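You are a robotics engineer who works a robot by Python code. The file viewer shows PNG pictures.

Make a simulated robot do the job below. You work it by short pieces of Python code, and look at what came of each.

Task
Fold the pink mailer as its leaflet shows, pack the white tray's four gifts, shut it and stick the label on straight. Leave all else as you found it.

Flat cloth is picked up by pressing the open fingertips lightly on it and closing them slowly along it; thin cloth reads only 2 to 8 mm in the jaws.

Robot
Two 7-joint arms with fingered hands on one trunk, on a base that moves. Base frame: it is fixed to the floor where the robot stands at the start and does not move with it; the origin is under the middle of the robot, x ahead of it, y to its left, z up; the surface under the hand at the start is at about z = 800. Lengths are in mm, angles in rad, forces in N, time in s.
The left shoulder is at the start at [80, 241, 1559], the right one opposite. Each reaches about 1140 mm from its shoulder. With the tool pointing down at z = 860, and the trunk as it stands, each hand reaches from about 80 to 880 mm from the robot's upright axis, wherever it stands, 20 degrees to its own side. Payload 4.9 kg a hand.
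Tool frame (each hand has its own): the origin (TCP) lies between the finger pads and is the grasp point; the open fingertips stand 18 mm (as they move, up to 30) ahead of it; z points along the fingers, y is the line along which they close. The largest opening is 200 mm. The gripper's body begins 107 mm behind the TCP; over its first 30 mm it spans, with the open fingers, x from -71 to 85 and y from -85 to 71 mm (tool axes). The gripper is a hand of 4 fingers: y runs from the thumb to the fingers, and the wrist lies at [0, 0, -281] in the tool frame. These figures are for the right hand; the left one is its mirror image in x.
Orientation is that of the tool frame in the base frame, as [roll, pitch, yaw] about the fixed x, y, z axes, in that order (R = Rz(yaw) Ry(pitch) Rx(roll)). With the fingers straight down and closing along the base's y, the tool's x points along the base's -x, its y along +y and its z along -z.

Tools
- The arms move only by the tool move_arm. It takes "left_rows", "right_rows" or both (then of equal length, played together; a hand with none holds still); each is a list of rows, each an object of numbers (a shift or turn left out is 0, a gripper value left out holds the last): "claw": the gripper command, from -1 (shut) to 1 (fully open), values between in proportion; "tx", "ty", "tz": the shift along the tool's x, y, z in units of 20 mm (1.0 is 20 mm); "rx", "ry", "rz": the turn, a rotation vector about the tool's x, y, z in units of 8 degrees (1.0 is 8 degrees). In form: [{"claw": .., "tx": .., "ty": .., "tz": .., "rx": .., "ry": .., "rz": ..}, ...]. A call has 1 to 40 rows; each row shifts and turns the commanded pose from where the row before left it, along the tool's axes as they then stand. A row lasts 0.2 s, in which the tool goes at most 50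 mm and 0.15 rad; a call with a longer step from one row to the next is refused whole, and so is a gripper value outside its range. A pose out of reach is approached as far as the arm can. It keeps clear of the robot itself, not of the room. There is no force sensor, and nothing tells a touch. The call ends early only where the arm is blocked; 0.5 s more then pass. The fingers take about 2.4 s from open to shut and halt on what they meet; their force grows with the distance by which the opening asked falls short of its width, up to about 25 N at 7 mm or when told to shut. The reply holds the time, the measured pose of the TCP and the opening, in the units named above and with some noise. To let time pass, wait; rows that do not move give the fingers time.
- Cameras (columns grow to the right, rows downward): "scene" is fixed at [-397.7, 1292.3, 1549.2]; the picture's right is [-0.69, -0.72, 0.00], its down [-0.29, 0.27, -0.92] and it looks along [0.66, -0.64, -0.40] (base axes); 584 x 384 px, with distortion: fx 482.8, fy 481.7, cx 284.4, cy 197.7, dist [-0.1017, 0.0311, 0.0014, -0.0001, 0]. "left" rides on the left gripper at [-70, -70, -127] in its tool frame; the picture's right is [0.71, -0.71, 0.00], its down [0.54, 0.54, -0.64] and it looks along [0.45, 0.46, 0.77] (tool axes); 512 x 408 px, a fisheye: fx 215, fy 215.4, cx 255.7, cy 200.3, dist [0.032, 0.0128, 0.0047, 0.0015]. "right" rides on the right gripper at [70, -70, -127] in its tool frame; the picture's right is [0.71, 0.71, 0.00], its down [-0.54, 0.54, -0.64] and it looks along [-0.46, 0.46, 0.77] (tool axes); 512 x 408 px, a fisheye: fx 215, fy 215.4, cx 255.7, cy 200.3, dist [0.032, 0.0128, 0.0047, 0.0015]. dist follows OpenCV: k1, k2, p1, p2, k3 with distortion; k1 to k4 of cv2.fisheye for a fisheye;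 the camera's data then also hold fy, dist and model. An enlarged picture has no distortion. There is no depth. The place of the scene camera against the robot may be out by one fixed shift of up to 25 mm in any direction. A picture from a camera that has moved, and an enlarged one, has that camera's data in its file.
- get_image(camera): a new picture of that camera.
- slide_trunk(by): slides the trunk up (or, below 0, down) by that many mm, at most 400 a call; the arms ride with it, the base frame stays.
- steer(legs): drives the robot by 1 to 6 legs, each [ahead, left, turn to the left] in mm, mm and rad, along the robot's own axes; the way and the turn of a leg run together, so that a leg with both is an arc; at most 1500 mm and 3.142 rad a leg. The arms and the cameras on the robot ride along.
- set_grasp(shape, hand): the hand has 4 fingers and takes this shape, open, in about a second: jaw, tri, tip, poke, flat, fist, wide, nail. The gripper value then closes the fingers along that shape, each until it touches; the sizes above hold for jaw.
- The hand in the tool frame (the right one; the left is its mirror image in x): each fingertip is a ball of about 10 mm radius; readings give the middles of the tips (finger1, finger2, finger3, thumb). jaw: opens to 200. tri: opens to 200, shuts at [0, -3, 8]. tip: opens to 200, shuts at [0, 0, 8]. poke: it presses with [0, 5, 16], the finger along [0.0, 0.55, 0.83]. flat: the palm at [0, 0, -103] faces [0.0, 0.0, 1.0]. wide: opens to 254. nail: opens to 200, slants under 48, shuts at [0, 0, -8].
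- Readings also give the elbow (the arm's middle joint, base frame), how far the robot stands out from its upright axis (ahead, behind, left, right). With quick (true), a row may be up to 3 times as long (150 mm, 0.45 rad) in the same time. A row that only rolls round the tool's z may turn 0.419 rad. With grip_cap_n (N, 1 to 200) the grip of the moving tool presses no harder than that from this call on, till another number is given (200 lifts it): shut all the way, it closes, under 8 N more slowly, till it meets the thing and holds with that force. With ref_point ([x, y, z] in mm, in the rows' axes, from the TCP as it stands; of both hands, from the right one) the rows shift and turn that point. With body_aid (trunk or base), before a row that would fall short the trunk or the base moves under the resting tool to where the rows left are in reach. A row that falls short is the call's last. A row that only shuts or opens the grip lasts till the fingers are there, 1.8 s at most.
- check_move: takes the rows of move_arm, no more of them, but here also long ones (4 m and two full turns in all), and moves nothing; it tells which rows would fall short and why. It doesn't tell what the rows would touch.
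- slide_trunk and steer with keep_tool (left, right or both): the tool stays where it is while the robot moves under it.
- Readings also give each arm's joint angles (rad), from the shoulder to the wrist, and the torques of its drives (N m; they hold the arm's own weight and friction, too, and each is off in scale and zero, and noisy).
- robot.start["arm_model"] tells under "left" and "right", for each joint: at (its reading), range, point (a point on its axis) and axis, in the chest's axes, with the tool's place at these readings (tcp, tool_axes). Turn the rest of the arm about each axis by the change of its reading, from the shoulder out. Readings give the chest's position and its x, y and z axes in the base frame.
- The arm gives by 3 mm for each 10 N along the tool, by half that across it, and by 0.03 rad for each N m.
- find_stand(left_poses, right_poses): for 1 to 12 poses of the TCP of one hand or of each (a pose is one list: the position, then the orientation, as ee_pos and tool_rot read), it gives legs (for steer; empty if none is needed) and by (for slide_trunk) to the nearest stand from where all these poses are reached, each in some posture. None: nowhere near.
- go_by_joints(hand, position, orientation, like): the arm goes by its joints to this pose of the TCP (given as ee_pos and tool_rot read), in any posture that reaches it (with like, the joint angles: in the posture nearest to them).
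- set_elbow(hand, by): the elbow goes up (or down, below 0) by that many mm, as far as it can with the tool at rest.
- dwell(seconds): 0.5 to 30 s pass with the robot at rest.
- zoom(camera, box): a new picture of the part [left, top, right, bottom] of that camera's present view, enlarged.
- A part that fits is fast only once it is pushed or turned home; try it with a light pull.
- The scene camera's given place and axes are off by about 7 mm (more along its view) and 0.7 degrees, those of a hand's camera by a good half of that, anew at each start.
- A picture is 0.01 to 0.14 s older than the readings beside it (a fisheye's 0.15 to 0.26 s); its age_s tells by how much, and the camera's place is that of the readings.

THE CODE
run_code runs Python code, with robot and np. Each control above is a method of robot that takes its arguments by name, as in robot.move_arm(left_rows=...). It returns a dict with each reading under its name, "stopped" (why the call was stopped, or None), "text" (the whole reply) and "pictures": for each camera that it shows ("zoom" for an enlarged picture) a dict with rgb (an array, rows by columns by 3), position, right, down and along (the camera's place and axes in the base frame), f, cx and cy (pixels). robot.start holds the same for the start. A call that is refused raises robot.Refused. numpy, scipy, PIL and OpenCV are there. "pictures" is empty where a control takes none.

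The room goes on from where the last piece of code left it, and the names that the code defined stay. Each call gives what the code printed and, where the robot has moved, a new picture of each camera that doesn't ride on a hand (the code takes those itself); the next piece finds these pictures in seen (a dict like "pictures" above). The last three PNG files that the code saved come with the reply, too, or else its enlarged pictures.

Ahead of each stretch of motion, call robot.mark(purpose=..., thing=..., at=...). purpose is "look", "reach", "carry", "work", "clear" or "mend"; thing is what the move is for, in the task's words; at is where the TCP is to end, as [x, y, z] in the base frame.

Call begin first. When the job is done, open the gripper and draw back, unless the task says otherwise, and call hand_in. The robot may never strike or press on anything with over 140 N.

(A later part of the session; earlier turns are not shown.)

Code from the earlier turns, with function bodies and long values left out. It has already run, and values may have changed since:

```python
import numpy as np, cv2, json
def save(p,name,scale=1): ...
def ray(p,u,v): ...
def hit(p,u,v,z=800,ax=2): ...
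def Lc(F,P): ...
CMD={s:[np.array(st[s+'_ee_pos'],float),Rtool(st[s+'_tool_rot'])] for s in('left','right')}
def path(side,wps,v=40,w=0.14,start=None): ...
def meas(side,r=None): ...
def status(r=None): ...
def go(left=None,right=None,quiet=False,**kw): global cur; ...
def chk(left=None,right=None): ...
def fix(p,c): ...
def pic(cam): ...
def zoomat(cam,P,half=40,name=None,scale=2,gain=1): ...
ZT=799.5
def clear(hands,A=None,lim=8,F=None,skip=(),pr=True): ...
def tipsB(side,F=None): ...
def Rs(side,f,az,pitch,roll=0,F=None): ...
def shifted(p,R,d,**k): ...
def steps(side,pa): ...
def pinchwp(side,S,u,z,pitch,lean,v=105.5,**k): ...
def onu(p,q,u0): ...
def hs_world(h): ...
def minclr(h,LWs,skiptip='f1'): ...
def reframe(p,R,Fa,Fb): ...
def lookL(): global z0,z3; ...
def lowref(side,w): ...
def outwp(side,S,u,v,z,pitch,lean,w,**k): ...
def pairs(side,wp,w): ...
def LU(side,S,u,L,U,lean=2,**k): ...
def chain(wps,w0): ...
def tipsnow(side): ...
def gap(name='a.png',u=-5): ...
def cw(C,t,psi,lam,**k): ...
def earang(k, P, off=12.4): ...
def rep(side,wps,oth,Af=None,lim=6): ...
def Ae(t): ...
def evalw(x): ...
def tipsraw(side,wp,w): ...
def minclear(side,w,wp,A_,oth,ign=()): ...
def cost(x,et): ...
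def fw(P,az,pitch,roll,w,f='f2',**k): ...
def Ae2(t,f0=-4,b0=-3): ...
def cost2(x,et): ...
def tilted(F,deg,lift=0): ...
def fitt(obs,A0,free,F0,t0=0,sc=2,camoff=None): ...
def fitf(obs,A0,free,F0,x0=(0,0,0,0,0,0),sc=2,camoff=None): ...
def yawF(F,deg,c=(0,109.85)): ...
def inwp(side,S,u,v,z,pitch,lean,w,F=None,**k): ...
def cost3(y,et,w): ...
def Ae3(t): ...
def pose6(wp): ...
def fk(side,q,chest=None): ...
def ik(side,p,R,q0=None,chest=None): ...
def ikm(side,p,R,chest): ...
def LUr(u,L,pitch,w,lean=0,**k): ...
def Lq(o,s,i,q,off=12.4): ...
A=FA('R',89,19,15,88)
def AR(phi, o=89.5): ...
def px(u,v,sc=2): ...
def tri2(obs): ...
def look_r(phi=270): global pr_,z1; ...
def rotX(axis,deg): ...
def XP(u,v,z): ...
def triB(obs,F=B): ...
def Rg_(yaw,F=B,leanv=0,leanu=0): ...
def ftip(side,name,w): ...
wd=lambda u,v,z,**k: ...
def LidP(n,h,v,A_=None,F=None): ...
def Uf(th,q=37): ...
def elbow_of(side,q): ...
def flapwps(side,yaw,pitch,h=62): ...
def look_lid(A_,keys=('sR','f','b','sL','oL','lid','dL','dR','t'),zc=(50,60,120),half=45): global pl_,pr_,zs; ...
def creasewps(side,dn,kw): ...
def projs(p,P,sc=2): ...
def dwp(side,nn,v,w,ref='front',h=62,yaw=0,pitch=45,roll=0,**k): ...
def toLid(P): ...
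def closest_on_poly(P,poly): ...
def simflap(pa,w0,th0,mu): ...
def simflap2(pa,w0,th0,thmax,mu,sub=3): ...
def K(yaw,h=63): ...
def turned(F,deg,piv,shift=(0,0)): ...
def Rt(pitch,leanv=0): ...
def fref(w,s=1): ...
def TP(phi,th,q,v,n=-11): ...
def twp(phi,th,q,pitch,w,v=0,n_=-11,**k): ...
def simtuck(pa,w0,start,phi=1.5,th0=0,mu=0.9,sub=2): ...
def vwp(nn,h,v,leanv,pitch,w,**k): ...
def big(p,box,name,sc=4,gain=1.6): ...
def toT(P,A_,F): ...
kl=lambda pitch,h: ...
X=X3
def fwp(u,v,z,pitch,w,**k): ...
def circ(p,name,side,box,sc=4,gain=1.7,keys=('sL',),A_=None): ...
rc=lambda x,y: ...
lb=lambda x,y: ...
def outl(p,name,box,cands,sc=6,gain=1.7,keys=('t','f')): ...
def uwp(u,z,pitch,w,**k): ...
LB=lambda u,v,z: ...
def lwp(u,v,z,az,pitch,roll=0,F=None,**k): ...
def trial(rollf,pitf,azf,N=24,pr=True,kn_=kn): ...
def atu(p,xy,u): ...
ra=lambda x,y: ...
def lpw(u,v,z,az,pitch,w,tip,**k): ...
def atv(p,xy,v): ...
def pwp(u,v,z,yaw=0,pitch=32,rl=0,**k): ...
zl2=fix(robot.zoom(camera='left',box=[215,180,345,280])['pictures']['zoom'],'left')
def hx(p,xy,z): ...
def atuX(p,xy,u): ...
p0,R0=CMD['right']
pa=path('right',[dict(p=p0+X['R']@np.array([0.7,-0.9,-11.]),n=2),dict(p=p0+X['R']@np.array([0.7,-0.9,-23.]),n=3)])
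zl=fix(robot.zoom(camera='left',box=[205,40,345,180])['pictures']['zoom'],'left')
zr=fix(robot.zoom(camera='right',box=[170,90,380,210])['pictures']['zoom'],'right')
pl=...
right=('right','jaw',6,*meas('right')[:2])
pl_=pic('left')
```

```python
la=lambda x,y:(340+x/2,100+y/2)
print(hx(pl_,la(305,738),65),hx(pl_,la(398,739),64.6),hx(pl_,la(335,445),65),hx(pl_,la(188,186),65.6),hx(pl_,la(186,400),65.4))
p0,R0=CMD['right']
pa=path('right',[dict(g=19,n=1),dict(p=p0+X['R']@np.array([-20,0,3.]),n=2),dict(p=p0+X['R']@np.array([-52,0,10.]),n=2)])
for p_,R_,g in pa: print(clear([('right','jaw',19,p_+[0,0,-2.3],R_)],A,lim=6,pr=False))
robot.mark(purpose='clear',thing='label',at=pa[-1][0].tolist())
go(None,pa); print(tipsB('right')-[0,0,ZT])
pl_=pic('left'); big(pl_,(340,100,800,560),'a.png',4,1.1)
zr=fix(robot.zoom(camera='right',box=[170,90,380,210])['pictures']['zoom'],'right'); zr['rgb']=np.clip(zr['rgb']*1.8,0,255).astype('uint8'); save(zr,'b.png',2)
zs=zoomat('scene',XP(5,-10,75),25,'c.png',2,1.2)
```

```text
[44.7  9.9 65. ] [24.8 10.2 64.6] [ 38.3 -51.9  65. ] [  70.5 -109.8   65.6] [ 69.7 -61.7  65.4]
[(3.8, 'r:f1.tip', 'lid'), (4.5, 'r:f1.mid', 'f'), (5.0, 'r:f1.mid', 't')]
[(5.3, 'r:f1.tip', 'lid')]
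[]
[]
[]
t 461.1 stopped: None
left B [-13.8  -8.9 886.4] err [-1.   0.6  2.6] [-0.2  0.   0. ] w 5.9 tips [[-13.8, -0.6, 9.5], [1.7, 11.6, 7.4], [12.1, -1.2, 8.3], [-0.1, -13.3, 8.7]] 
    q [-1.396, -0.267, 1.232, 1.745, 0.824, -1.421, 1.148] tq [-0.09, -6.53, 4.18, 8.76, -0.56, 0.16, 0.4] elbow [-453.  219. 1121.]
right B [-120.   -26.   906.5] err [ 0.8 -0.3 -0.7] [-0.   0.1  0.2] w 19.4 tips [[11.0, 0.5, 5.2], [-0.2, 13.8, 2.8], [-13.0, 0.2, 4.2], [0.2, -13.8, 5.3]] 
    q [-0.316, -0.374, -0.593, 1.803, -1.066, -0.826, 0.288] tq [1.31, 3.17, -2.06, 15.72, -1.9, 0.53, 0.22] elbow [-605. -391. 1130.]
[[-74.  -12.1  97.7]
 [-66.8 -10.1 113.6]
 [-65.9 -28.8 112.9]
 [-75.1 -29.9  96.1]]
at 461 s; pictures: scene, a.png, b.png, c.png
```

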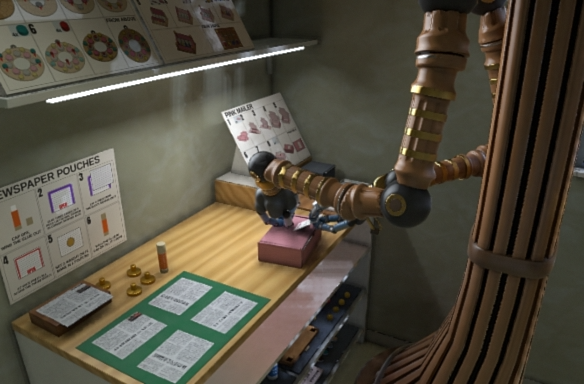

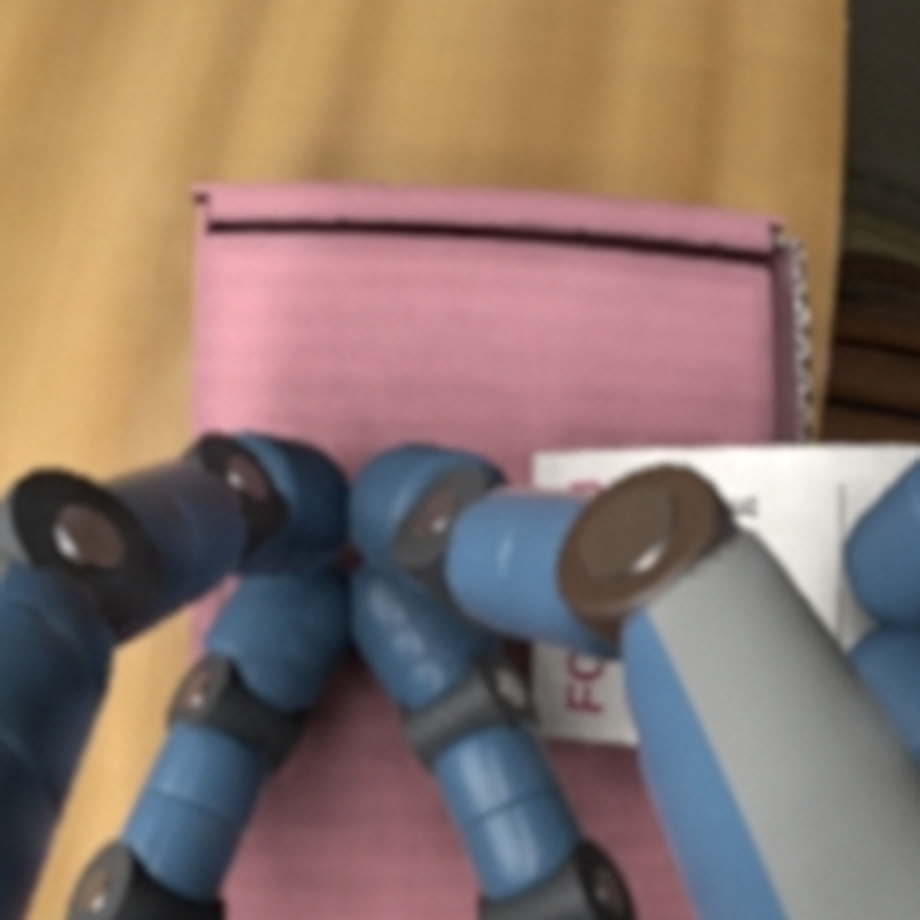

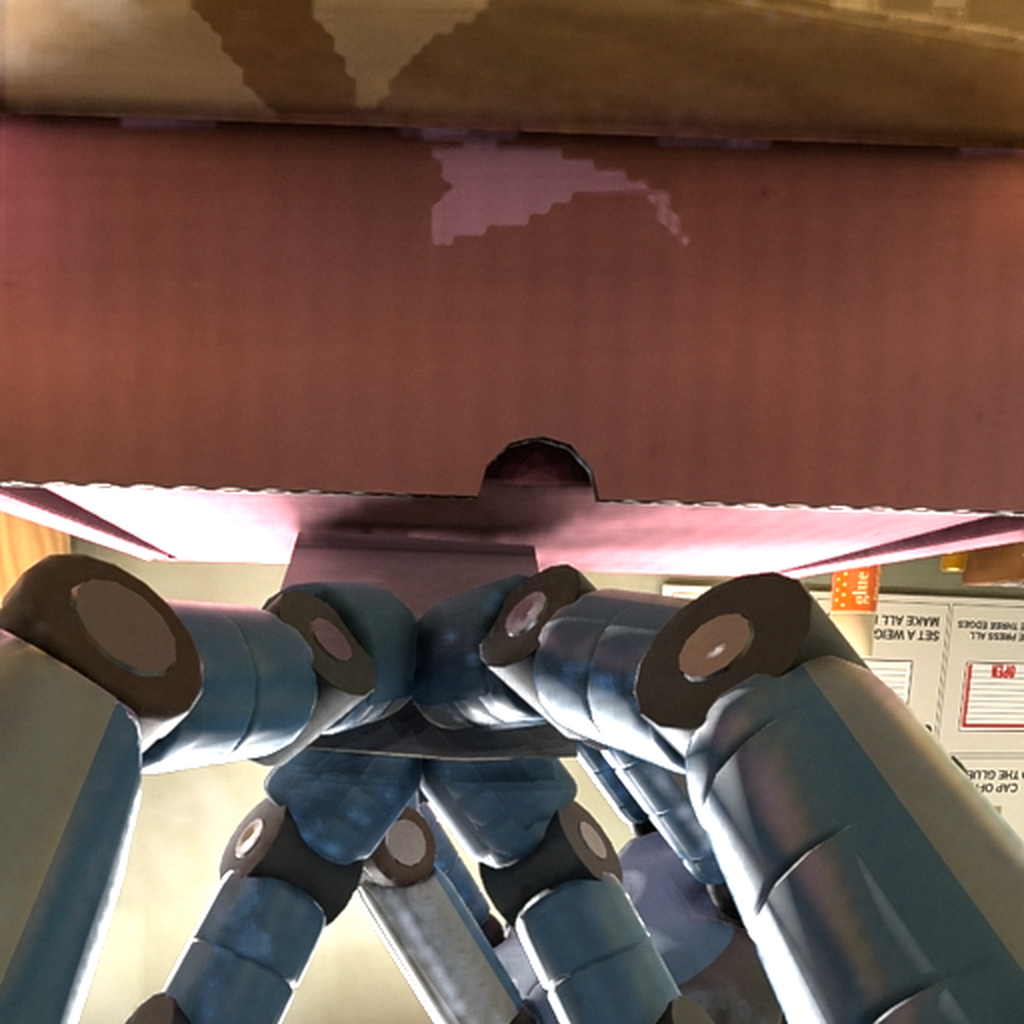

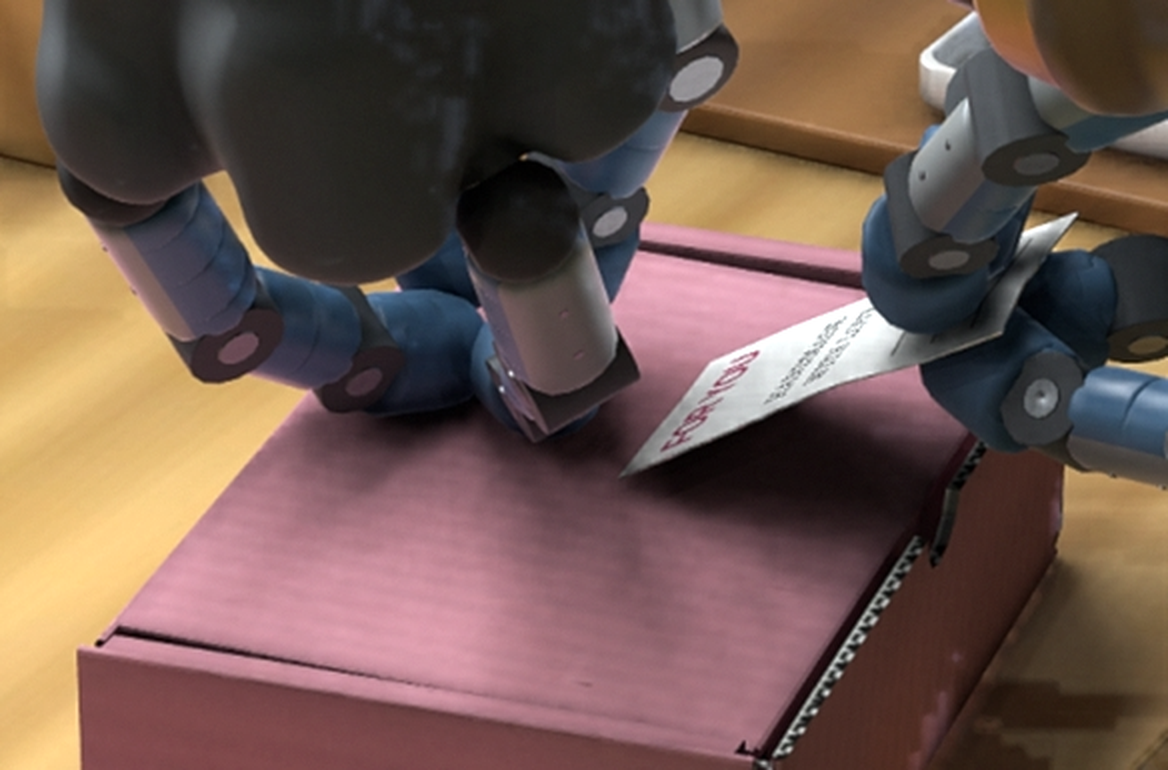

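```python
print(hx(pl_:=pl_,la(533,456),65),hx(pl_,la(537,738),65))
p0,R0=CMD['right']
pa=path('right',[dict(p=p0+X['R']@np.array([3,0,9.]),n=2),dict(p=p0+X['R']@np.array([51,0,9.]),n=3)])
pl=path('left',[dict(lpw(35,-14,92,-90,55,6,'low'),n=1),dict(lpw(40,44,108,-90,55,6,'low'),n=2)])
for i in range(5): print(clear([('left','jaw',6,*pl[min(i,2)][:2]),('right','jaw',8,*pa[i][:2])],A,lim=4,pr=False))
robot.mark(purpose='mend',thing='label',at=pa[-1][0].tolist())
go(pl,pa); print(tipsB('right')-[0,0,ZT])
zl=fix(robot.zoom(camera='left',box=[205,40,345,180])['pictures']['zoom'],'left'); save(zl,'a.png',2)
zr=fix(robot.zoom(camera='right',box=[170,80,380,200])['pictures']['zoom'],'right'); zr['rgb']=np.clip(zr['rgb']*1.8,0,255).astype('uint8'); save(zr,'b.png',2)
zs=zoomat('scene',XP(5,-10,85),25,'c.png',2,1.2)
```

```text
[ -6.3 -51.4  65. ] [-8.3  9.1 65. ]
[]
[]
[]
[]
[(20.9, 'th.prox', 'f2.prox')]
t 462.7 stopped: None
left B [-17.4  53.7 918.2] err [ 1.4 -1.3 -1.1] [-0.2 -0.1  0.1] w 5.7 tips [[-13.5, 0.0, 8.6], [-0.2, 14.2, 9.0], [13.3, -0.4, 8.9], [-0.1, -13.3, 8.7]] 
    q [-1.358, -0.335, 1.293, 1.81, 0.904, -1.504, 1.121] tq [-1.54, -6.47, 6.64, 12.63, 0.99, 0.3, 0.4] elbow [-464.  254. 1134.]
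right B [-70.5 -16.9 914.1] err [ 0.2 -0.6 -2.1] [-0.1  0.2  0. ] w 17.6 tips [[15.1, -0.1, 7.3], [0.2, 18.3, 7.8], [-18.5, -0.3, 7.8], [0.1, -17.3, 7.9]] 
    q [-0.297, -0.283, -0.585, 1.775, -0.972, -0.838, 0.22] tq [0.89, 4.82, -0.91, 16.38, -1.68, 0.81, 0.11] elbow [-568. -374. 1118.]
[[-23.6  -9.8 101.3]
 [-10.6  -6.8 120.9]
 [-10.6 -33.2 121.7]
 [-23.9 -32.6 100.3]]
at 463 s; pictures: scene, a.png, b.png, c.png
```

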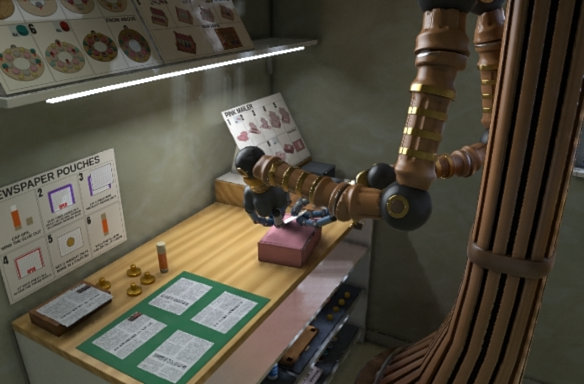

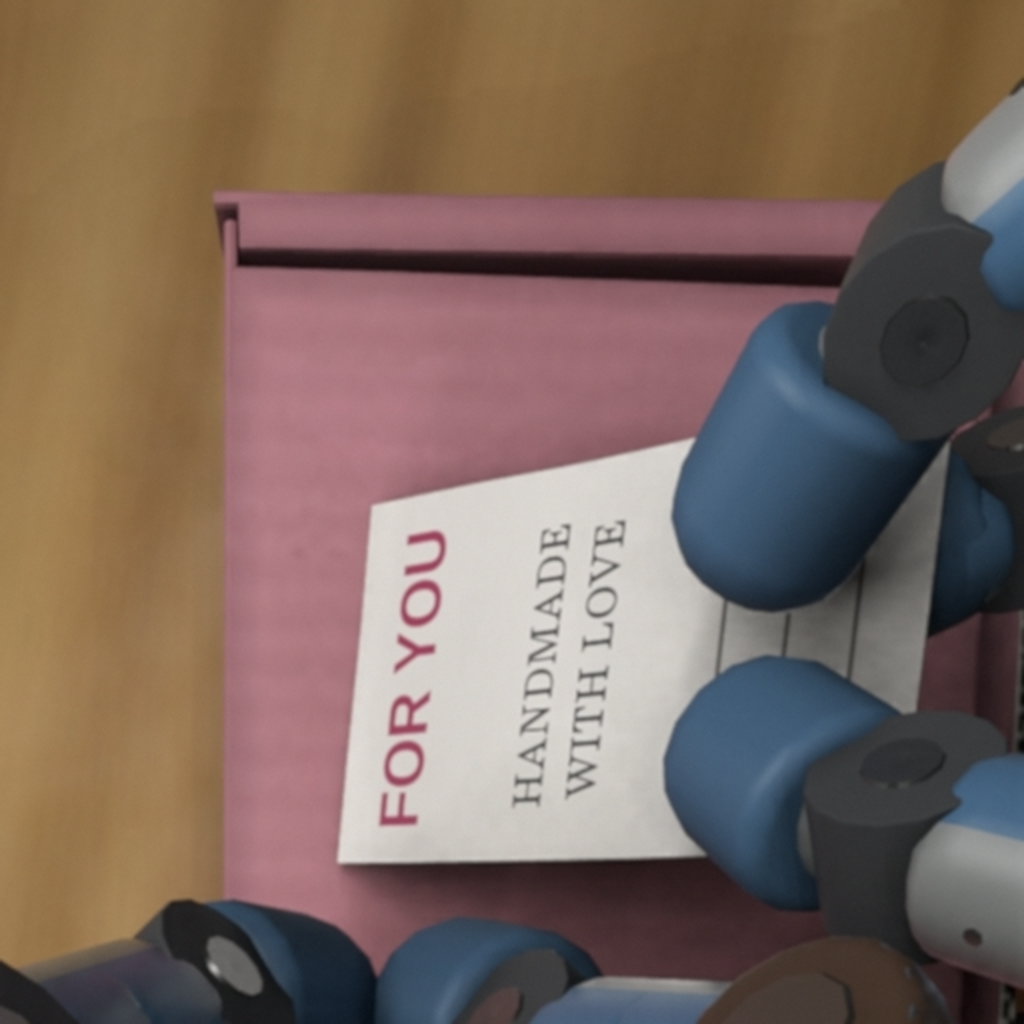

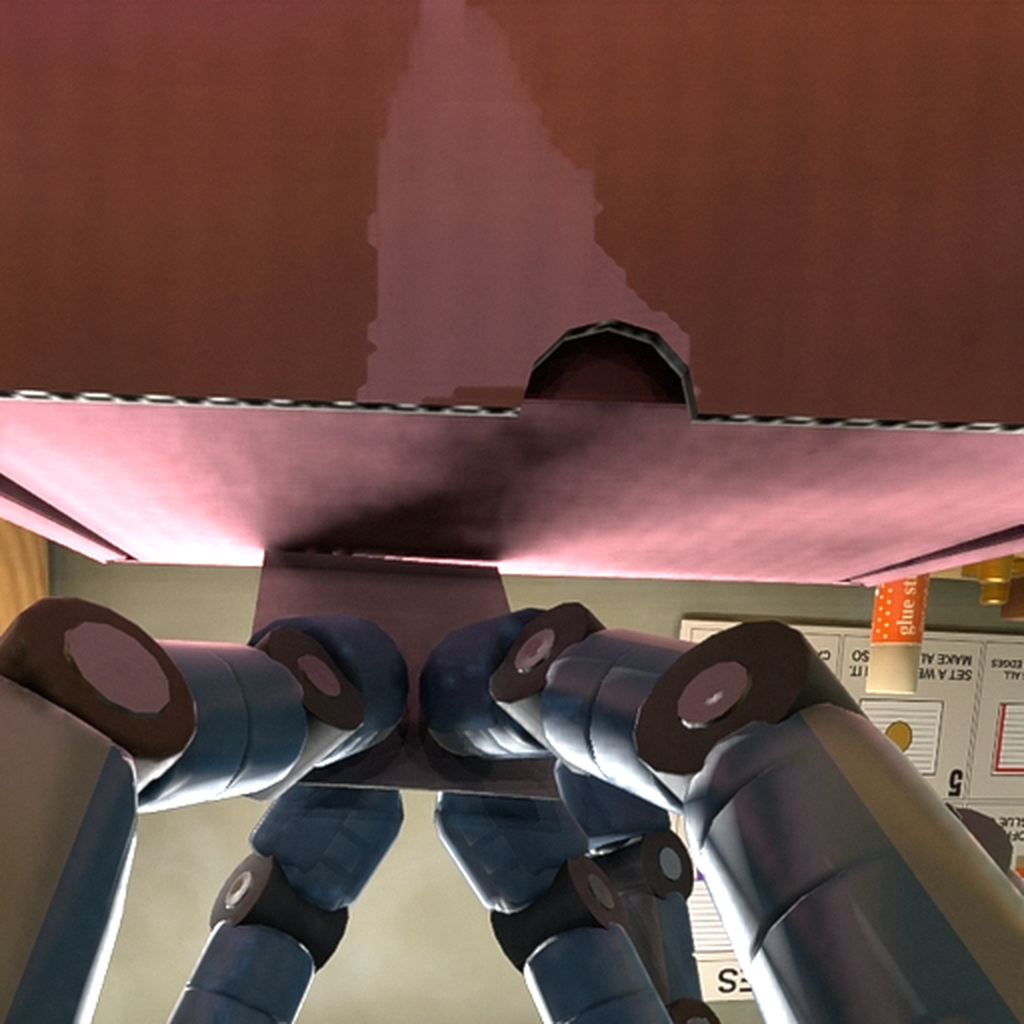

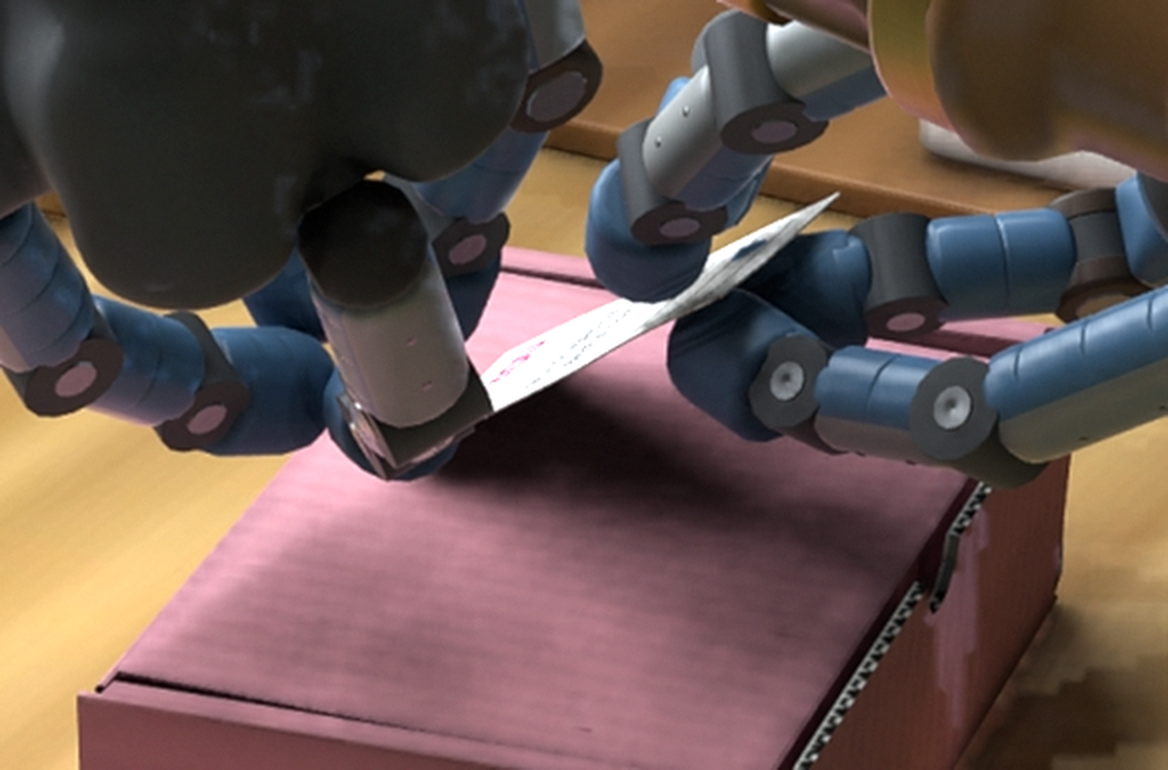

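```python
robot.mark(purpose='mend',thing='label',at=CMD['right'][0].tolist())
go(None,path('right',[dict(g=0,n=1),dict(n=1)]),grip_cap_n=8); print(tipsB('right')-[0,0,ZT])
zl=fix(robot.zoom(camera='left',box=[205,40,345,180])['pictures']['zoom'],'left'); save(zl,'a.png',2)
zr=fix(robot.zoom(camera='right',box=[170,80,380,200])['pictures']['zoom'],'right'); zr['rgb']=np.clip(zr['rgb']*1.8,0,255).astype('uint8'); save(zr,'b.png',2)
zs=zoomat('scene',XP(5,-10,85),25,'c.png',2,1.2)
```

```text
t 463.3 stopped: None
left B [-17.1  53.6 918. ] err [ 1.7 -1.4 -1.3] [-0.2 -0.1  0.1] w 5.7 tips [[-13.5, 0.0, 8.6], [-0.2, 14.2, 9.0], [13.3, -0.4, 8.9], [-0.1, -13.3, 8.7]] 
    q [-1.358, -0.335, 1.293, 1.81, 0.904, -1.504, 1.121] tq [-0.74, -7.0, 6.16, 12.29, 1.04, 0.29, 0.37] elbow [-462.  252. 1134.]
right B [-70.4 -17.  913.9] err [ 0.3 -0.7 -2.3] [-0.1  0.2  0.2] w 16.7 tips [[11.2, 0.5, 5.7], [-0.7, 16.3, 5.7], [-15.4, 0.4, 6.8], [0.3, -14.9, 6.4]] 
    q [-0.297, -0.283, -0.585, 1.775, -0.972, -0.836, 0.22] tq [0.59, 5.02, -1.07, 16.53, -1.76, 0.71, 0.18] elbow [-568. -374. 1118.]
[[-23.2 -12.3 104.7]
 [-12.7  -9.  121.2]
 [-12.2 -30.7 120.5]
 [-24.2 -30.9 102.2]]
at 463 s; pictures: scene, a.png, b.png, c.png
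```

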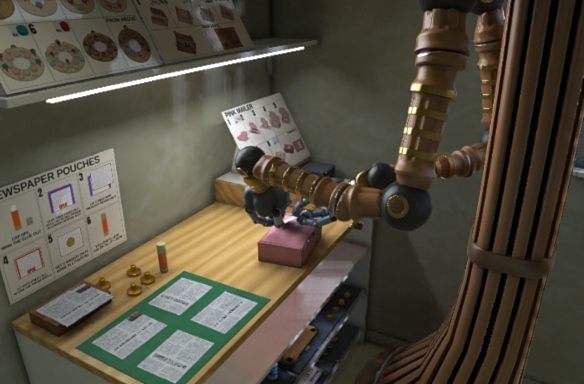

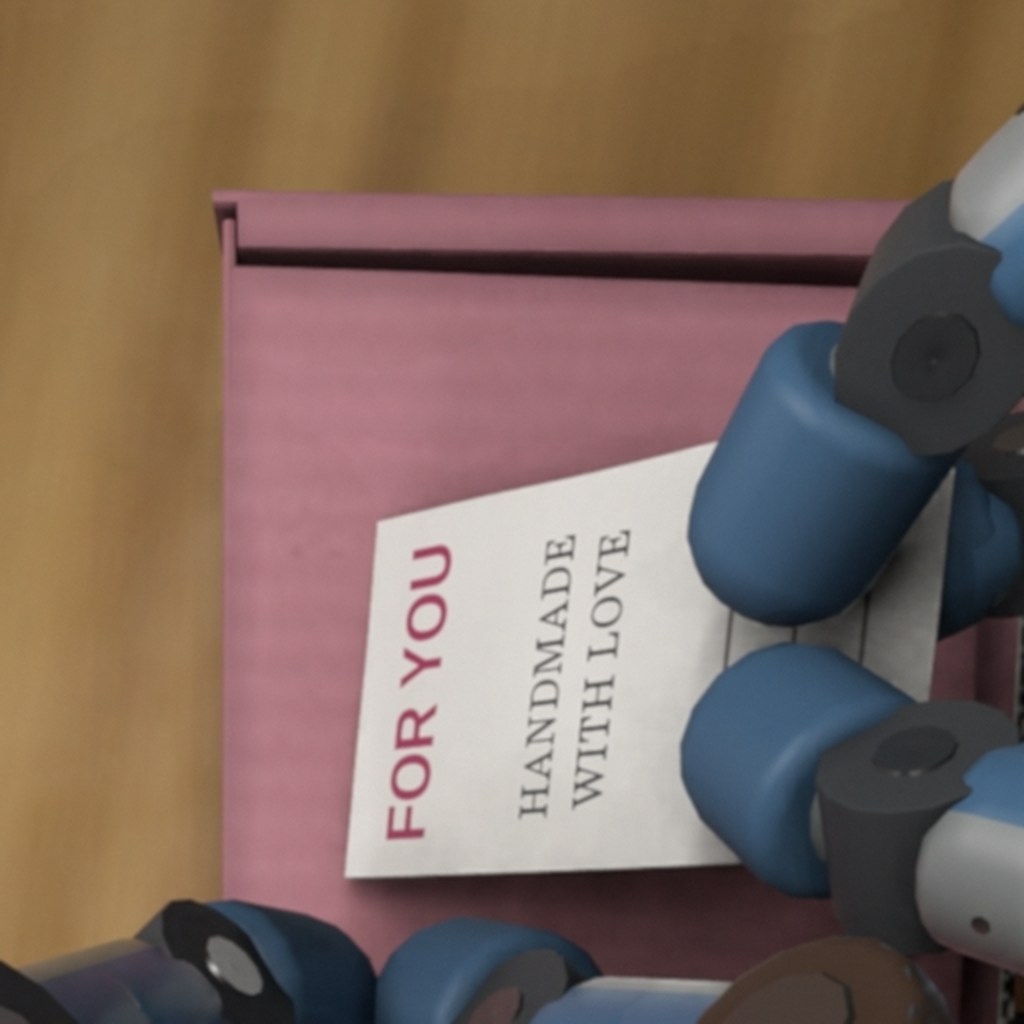

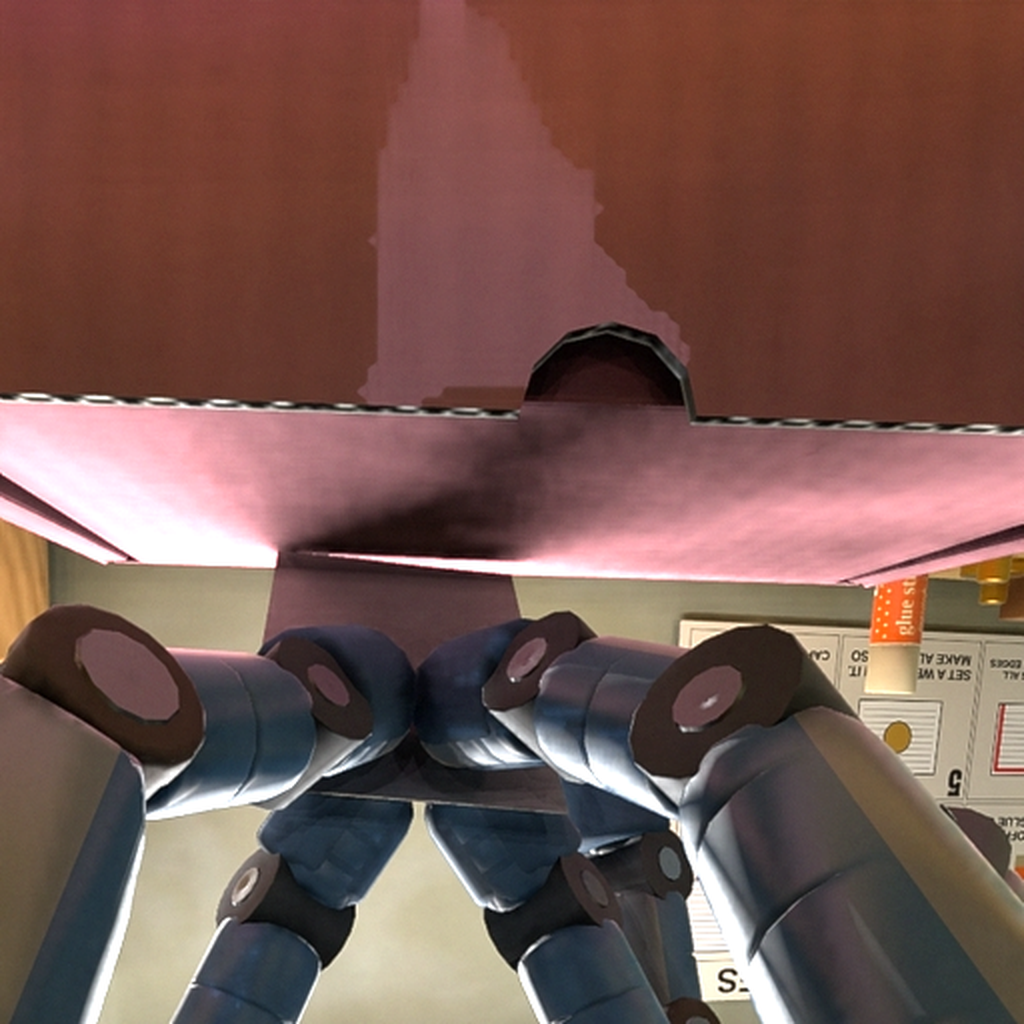

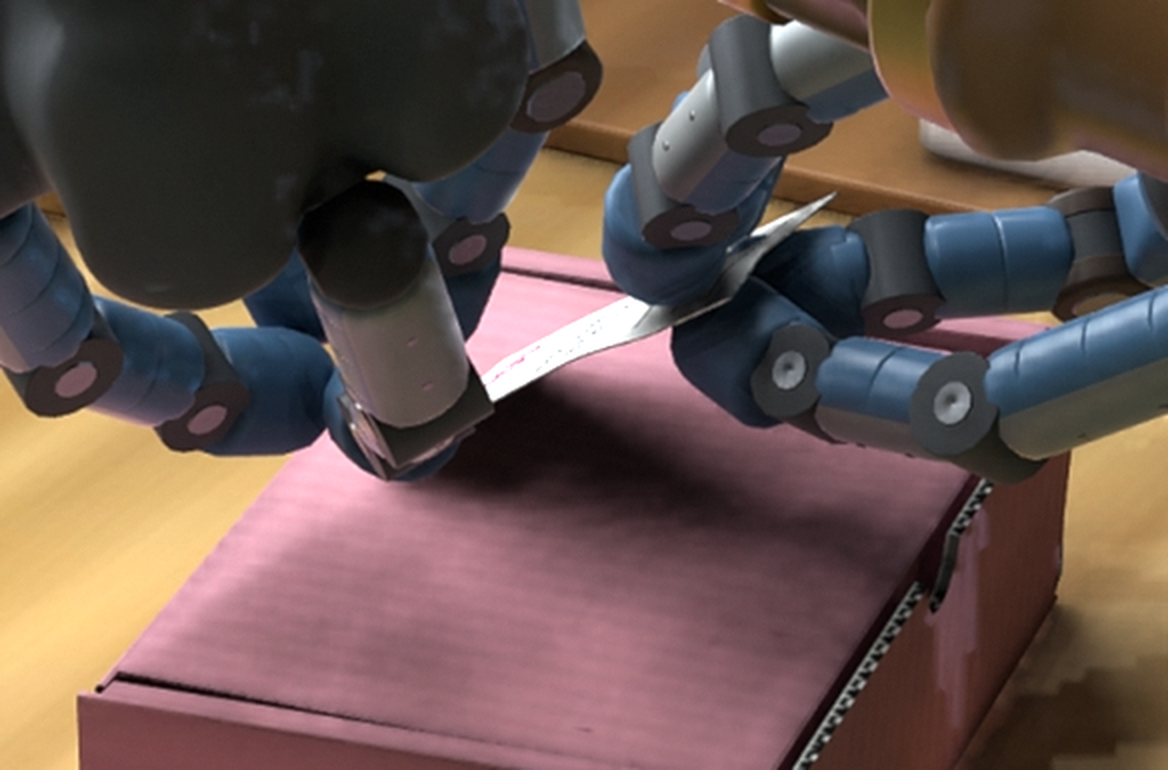

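```python
cur=robot.dwell(seconds=0.8); status()
zl=fix(robot.zoom(camera='left',box=[205,40,345,180])['pictures']['zoom'],'left'); save(zl,'a.png',2)
zr=fix(robot.zoom(camera='right',box=[170,80,380,200])['pictures']['zoom'],'right'); zr['rgb']=np.clip(zr['rgb']*1.8,0,255).astype('uint8'); save(zr,'b.png',2)
```

```text
t 464.1 stopped: None
left B [-17.1  53.6 918. ] err [ 1.7 -1.4 -1.3] [-0.2 -0.1  0.1] w 5.7 tips [[-13.5, 0.0, 8.6], [-0.2, 14.2, 9.0], [13.3, -0.4, 8.9], [-0.1, -13.3, 8.7]] 
    q [-1.358, -0.335, 1.293, 1.81, 0.904, -1.504, 1.121] tq [-1.1, -6.58, 6.02, 11.95, 1.13, 0.21, 0.39] elbow [-462.  252. 1134.]
right B [-70.4 -17.  913.9] err [ 0.3 -0.7 -2.3] [-0.1  0.2  0.2] w 0.5 tips [[11.2, 1.3, 9.7], [0.1, 15.1, 9.5], [-13.5, 1.0, 9.3], [0.2, -12.7, 10.5]] 
    q [-0.297, -0.283, -0.585, 1.775, -0.972, -0.836, 0.22] tq [0.91, 5.23, -1.27, 16.03, -1.82, 0.73, 0.15] elbow [-568. -374. 1118.]
at 464 s; pictures: scene, a.png, b.png
```

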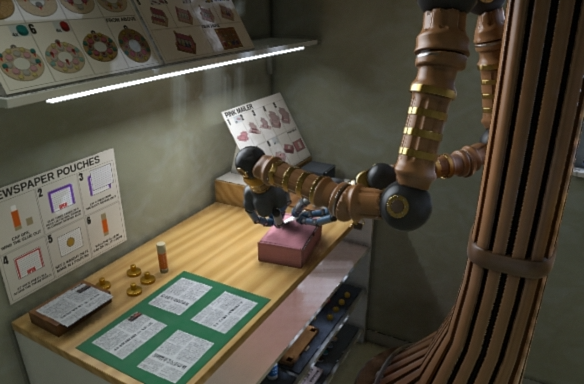

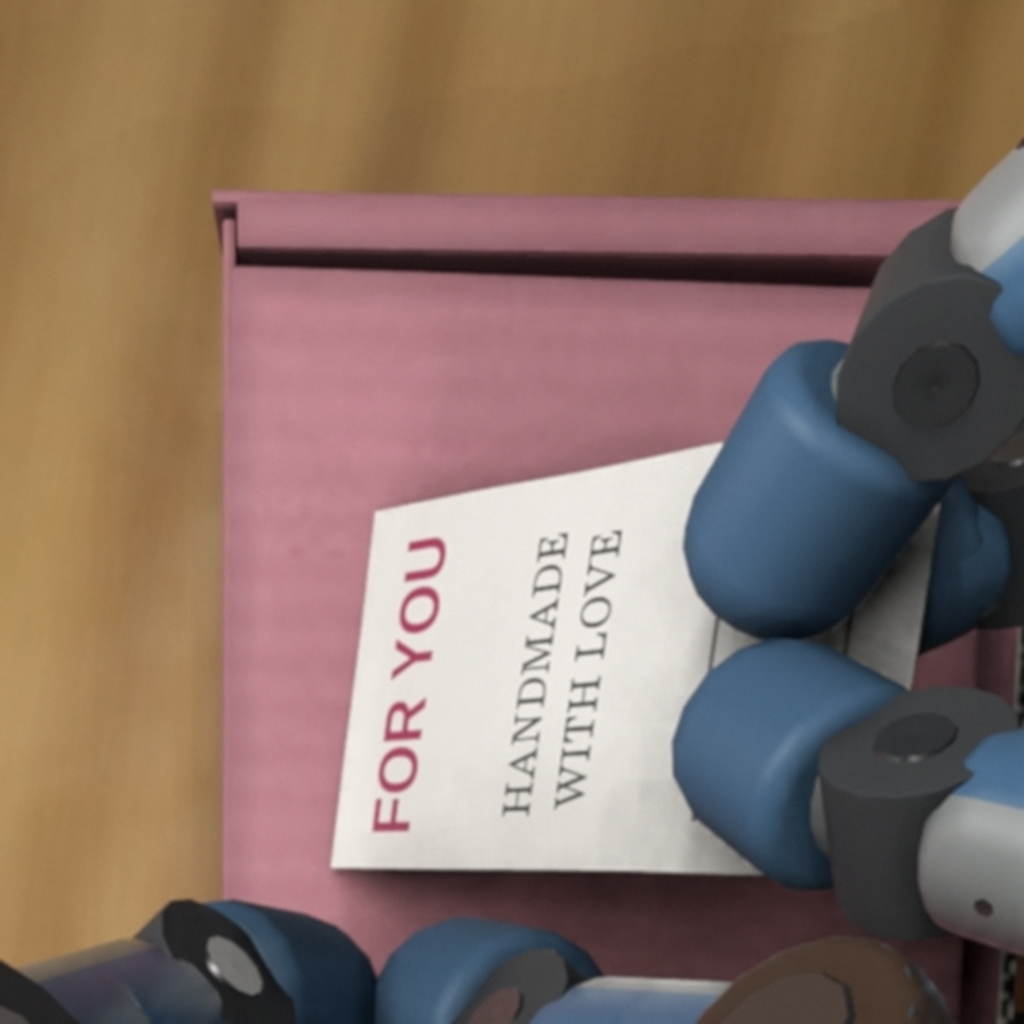

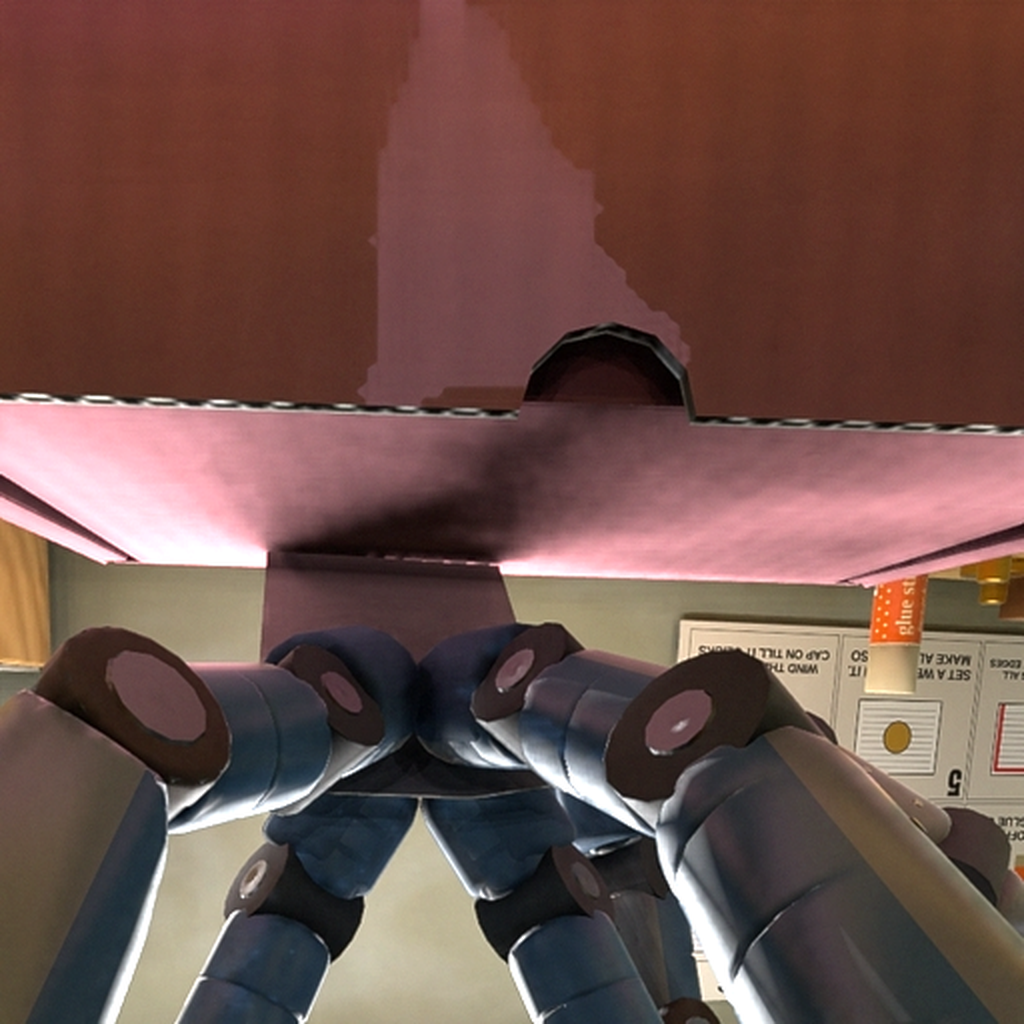

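```python
def labmeas(zl,fr,fl,back,wall,z=65.2):
    b0,b1=hx(zl,back[0],65.4),hx(zl,back[1],65.4); w0,w1=hx(zl,wall[0],65.6),hx(zl,wall[1],65.6)
    a,b=hx(zl,fr,z),hx(zl,fl,z)
    print('back',b0,b1,'wall',w0,w1,'corners',a,b)
    yb=np.degrees(np.arctan2(-(b1[0]-b0[0]),b1[1]-b0[1])); yw=np.degrees(np.arctan2(w0[1]-w1[1],w0[0]-w1[0])); yl=np.degrees(np.arctan2(-(b[0]-a[0]),b[1]-a[1]))
    m=(a+b)/2; ub=np.interp(m[1],[b0[1],b1[1]],[b0[0],b1[0]]); vw=np.interp(m[0],[w1[0],w0[0]],[w1[1],w0[1]])
    print('box yaw',yb.round(1),yw.round(1),'label yaw',yl.round(1),'far edge u',(m[0]-ub+68.7).round(1),'v',(m[1]-vw-109.8).round(1))
    return m,yl-(yb+yw)/2,m[0]-ub+68.7,m[1]-vw-109.8
m,yl,ul,vl=labmeas(zl,(375,512),(331,868),((222,300),(223,890)),((214,192),(930,201)))
print(triB([(zr,(269,551)),(zl,(375,512))],X),triB([(zr,(498,566)),(zl,(331,868))],X))
print('side edge',hx(zl,(760,875),105),hx(zl,(720,442),103))
pR,RR=meas('right')[:2]; piv=XP(*m)
Rz=rotX([0,0,1],-yl)
p0,R0=CMD['right']; sh=X['R']@np.array([47-ul,-20.2-vl,0])
p1=piv+Rz@(p0-piv)+sh
pa=path('right',[dict(p=p0+[0,0,4],n=1),dict(p=p1+[0,0,4],R=Rz@R0,n=2),dict(p=p1+[0,0,-2],n=1)])
print(steps('right',pa)); chk(None,pa)
robot.mark(purpose='mend',thing='label',at=pa[-1][0].tolist())
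go(None,pa); print(tipsB('right')-[0,0,ZT])
zl=fix(robot.zoom(camera='left',box=[205,40,345,180])['pictures']['zoom'],'left'); save(zl,'a.png',2)
zr=fix(robot.zoom(camera='right',box=[170,80,380,200])['pictures']['zoom'],'right'); zr['rgb']=np.clip(zr['rgb']*1.8,0,255).astype('uint8'); save(zr,'b.png',2)
zs=zoomat('scene',XP(5,-10,85),25,'c.png',2,1.2)
```

```text
back [ 66.7 -93.9  65.4] [67.3  3.7 65.4] wall [  67.9 -110.8   65.6] [ -51.3 -109.8   65.6] corners [ 41.  -59.8  65.2] [48.5 -0.2 65.2]
box yaw -0.4 -0.5 label yaw -7.2 far edge u 46.4 v -29.2
(array([ 41. , -59.7, 865. ]), [0.0, 0.0]) (array([ 48.5,  -0.3, 866. ]), [0.4, 0.4])
side edge [-13.3   6.3 105. ] [ -6.7 -53.3 103. ]
[(4, np.float64(0.0)), (0, np.float64(3.4)), (0, np.float64(3.4)), (6, np.float64(0.0))]
every row is in reach
right fingertips at the last pose, as now bent (base frame): [[521.0, 336.0, 901.0], [526.0, 343.0, 917.0], [537.0, 326.0, 916.0], [530.0, 321.0, 900.0]]
t 465.3 stopped: None
left B [-17.   53.8 917.8] err [ 1.8 -1.2 -1.5] [-0.2 -0.1  0.1] w 5.7 tips [[-13.5, 0.0, 8.6], [-0.2, 14.2, 9.0], [13.3, -0.4, 8.9], [-0.1, -13.3, 8.7]] 
    q [-1.36, -0.335, 1.293, 1.808, 0.904, -1.504, 1.121] tq [-0.78, -6.77, 6.12, 12.07, 1.09, 0.21, 0.4] elbow [-462.  252. 1134.]
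right B [-70.6 -15.7 913.7] err [ 0.3 -0.2 -0.5] [-0.1  0.   0.1] w 2.7 tips [[11.0, 1.3, 9.5], [-1.1, 13.1, 7.4], [-11.9, -0.7, 8.4], [0.2, -11.2, 7.7]] 
    q [-0.328, -0.316, -0.499, 1.805, -0.859, -0.71, 0.056] tq [1.01, 4.31, -1.2, 16.58, -1.65, 1.01, 0.14] elbow [-579. -386. 1123.]
[[-20.5 -10.1 103.1]
 [-13.4  -9.  118.5]
 [-11.6 -26.4 116.7]
 [-20.7 -26.7 103.5]]
at 465 s; pictures: scene, a.png, b.png, c.png
```

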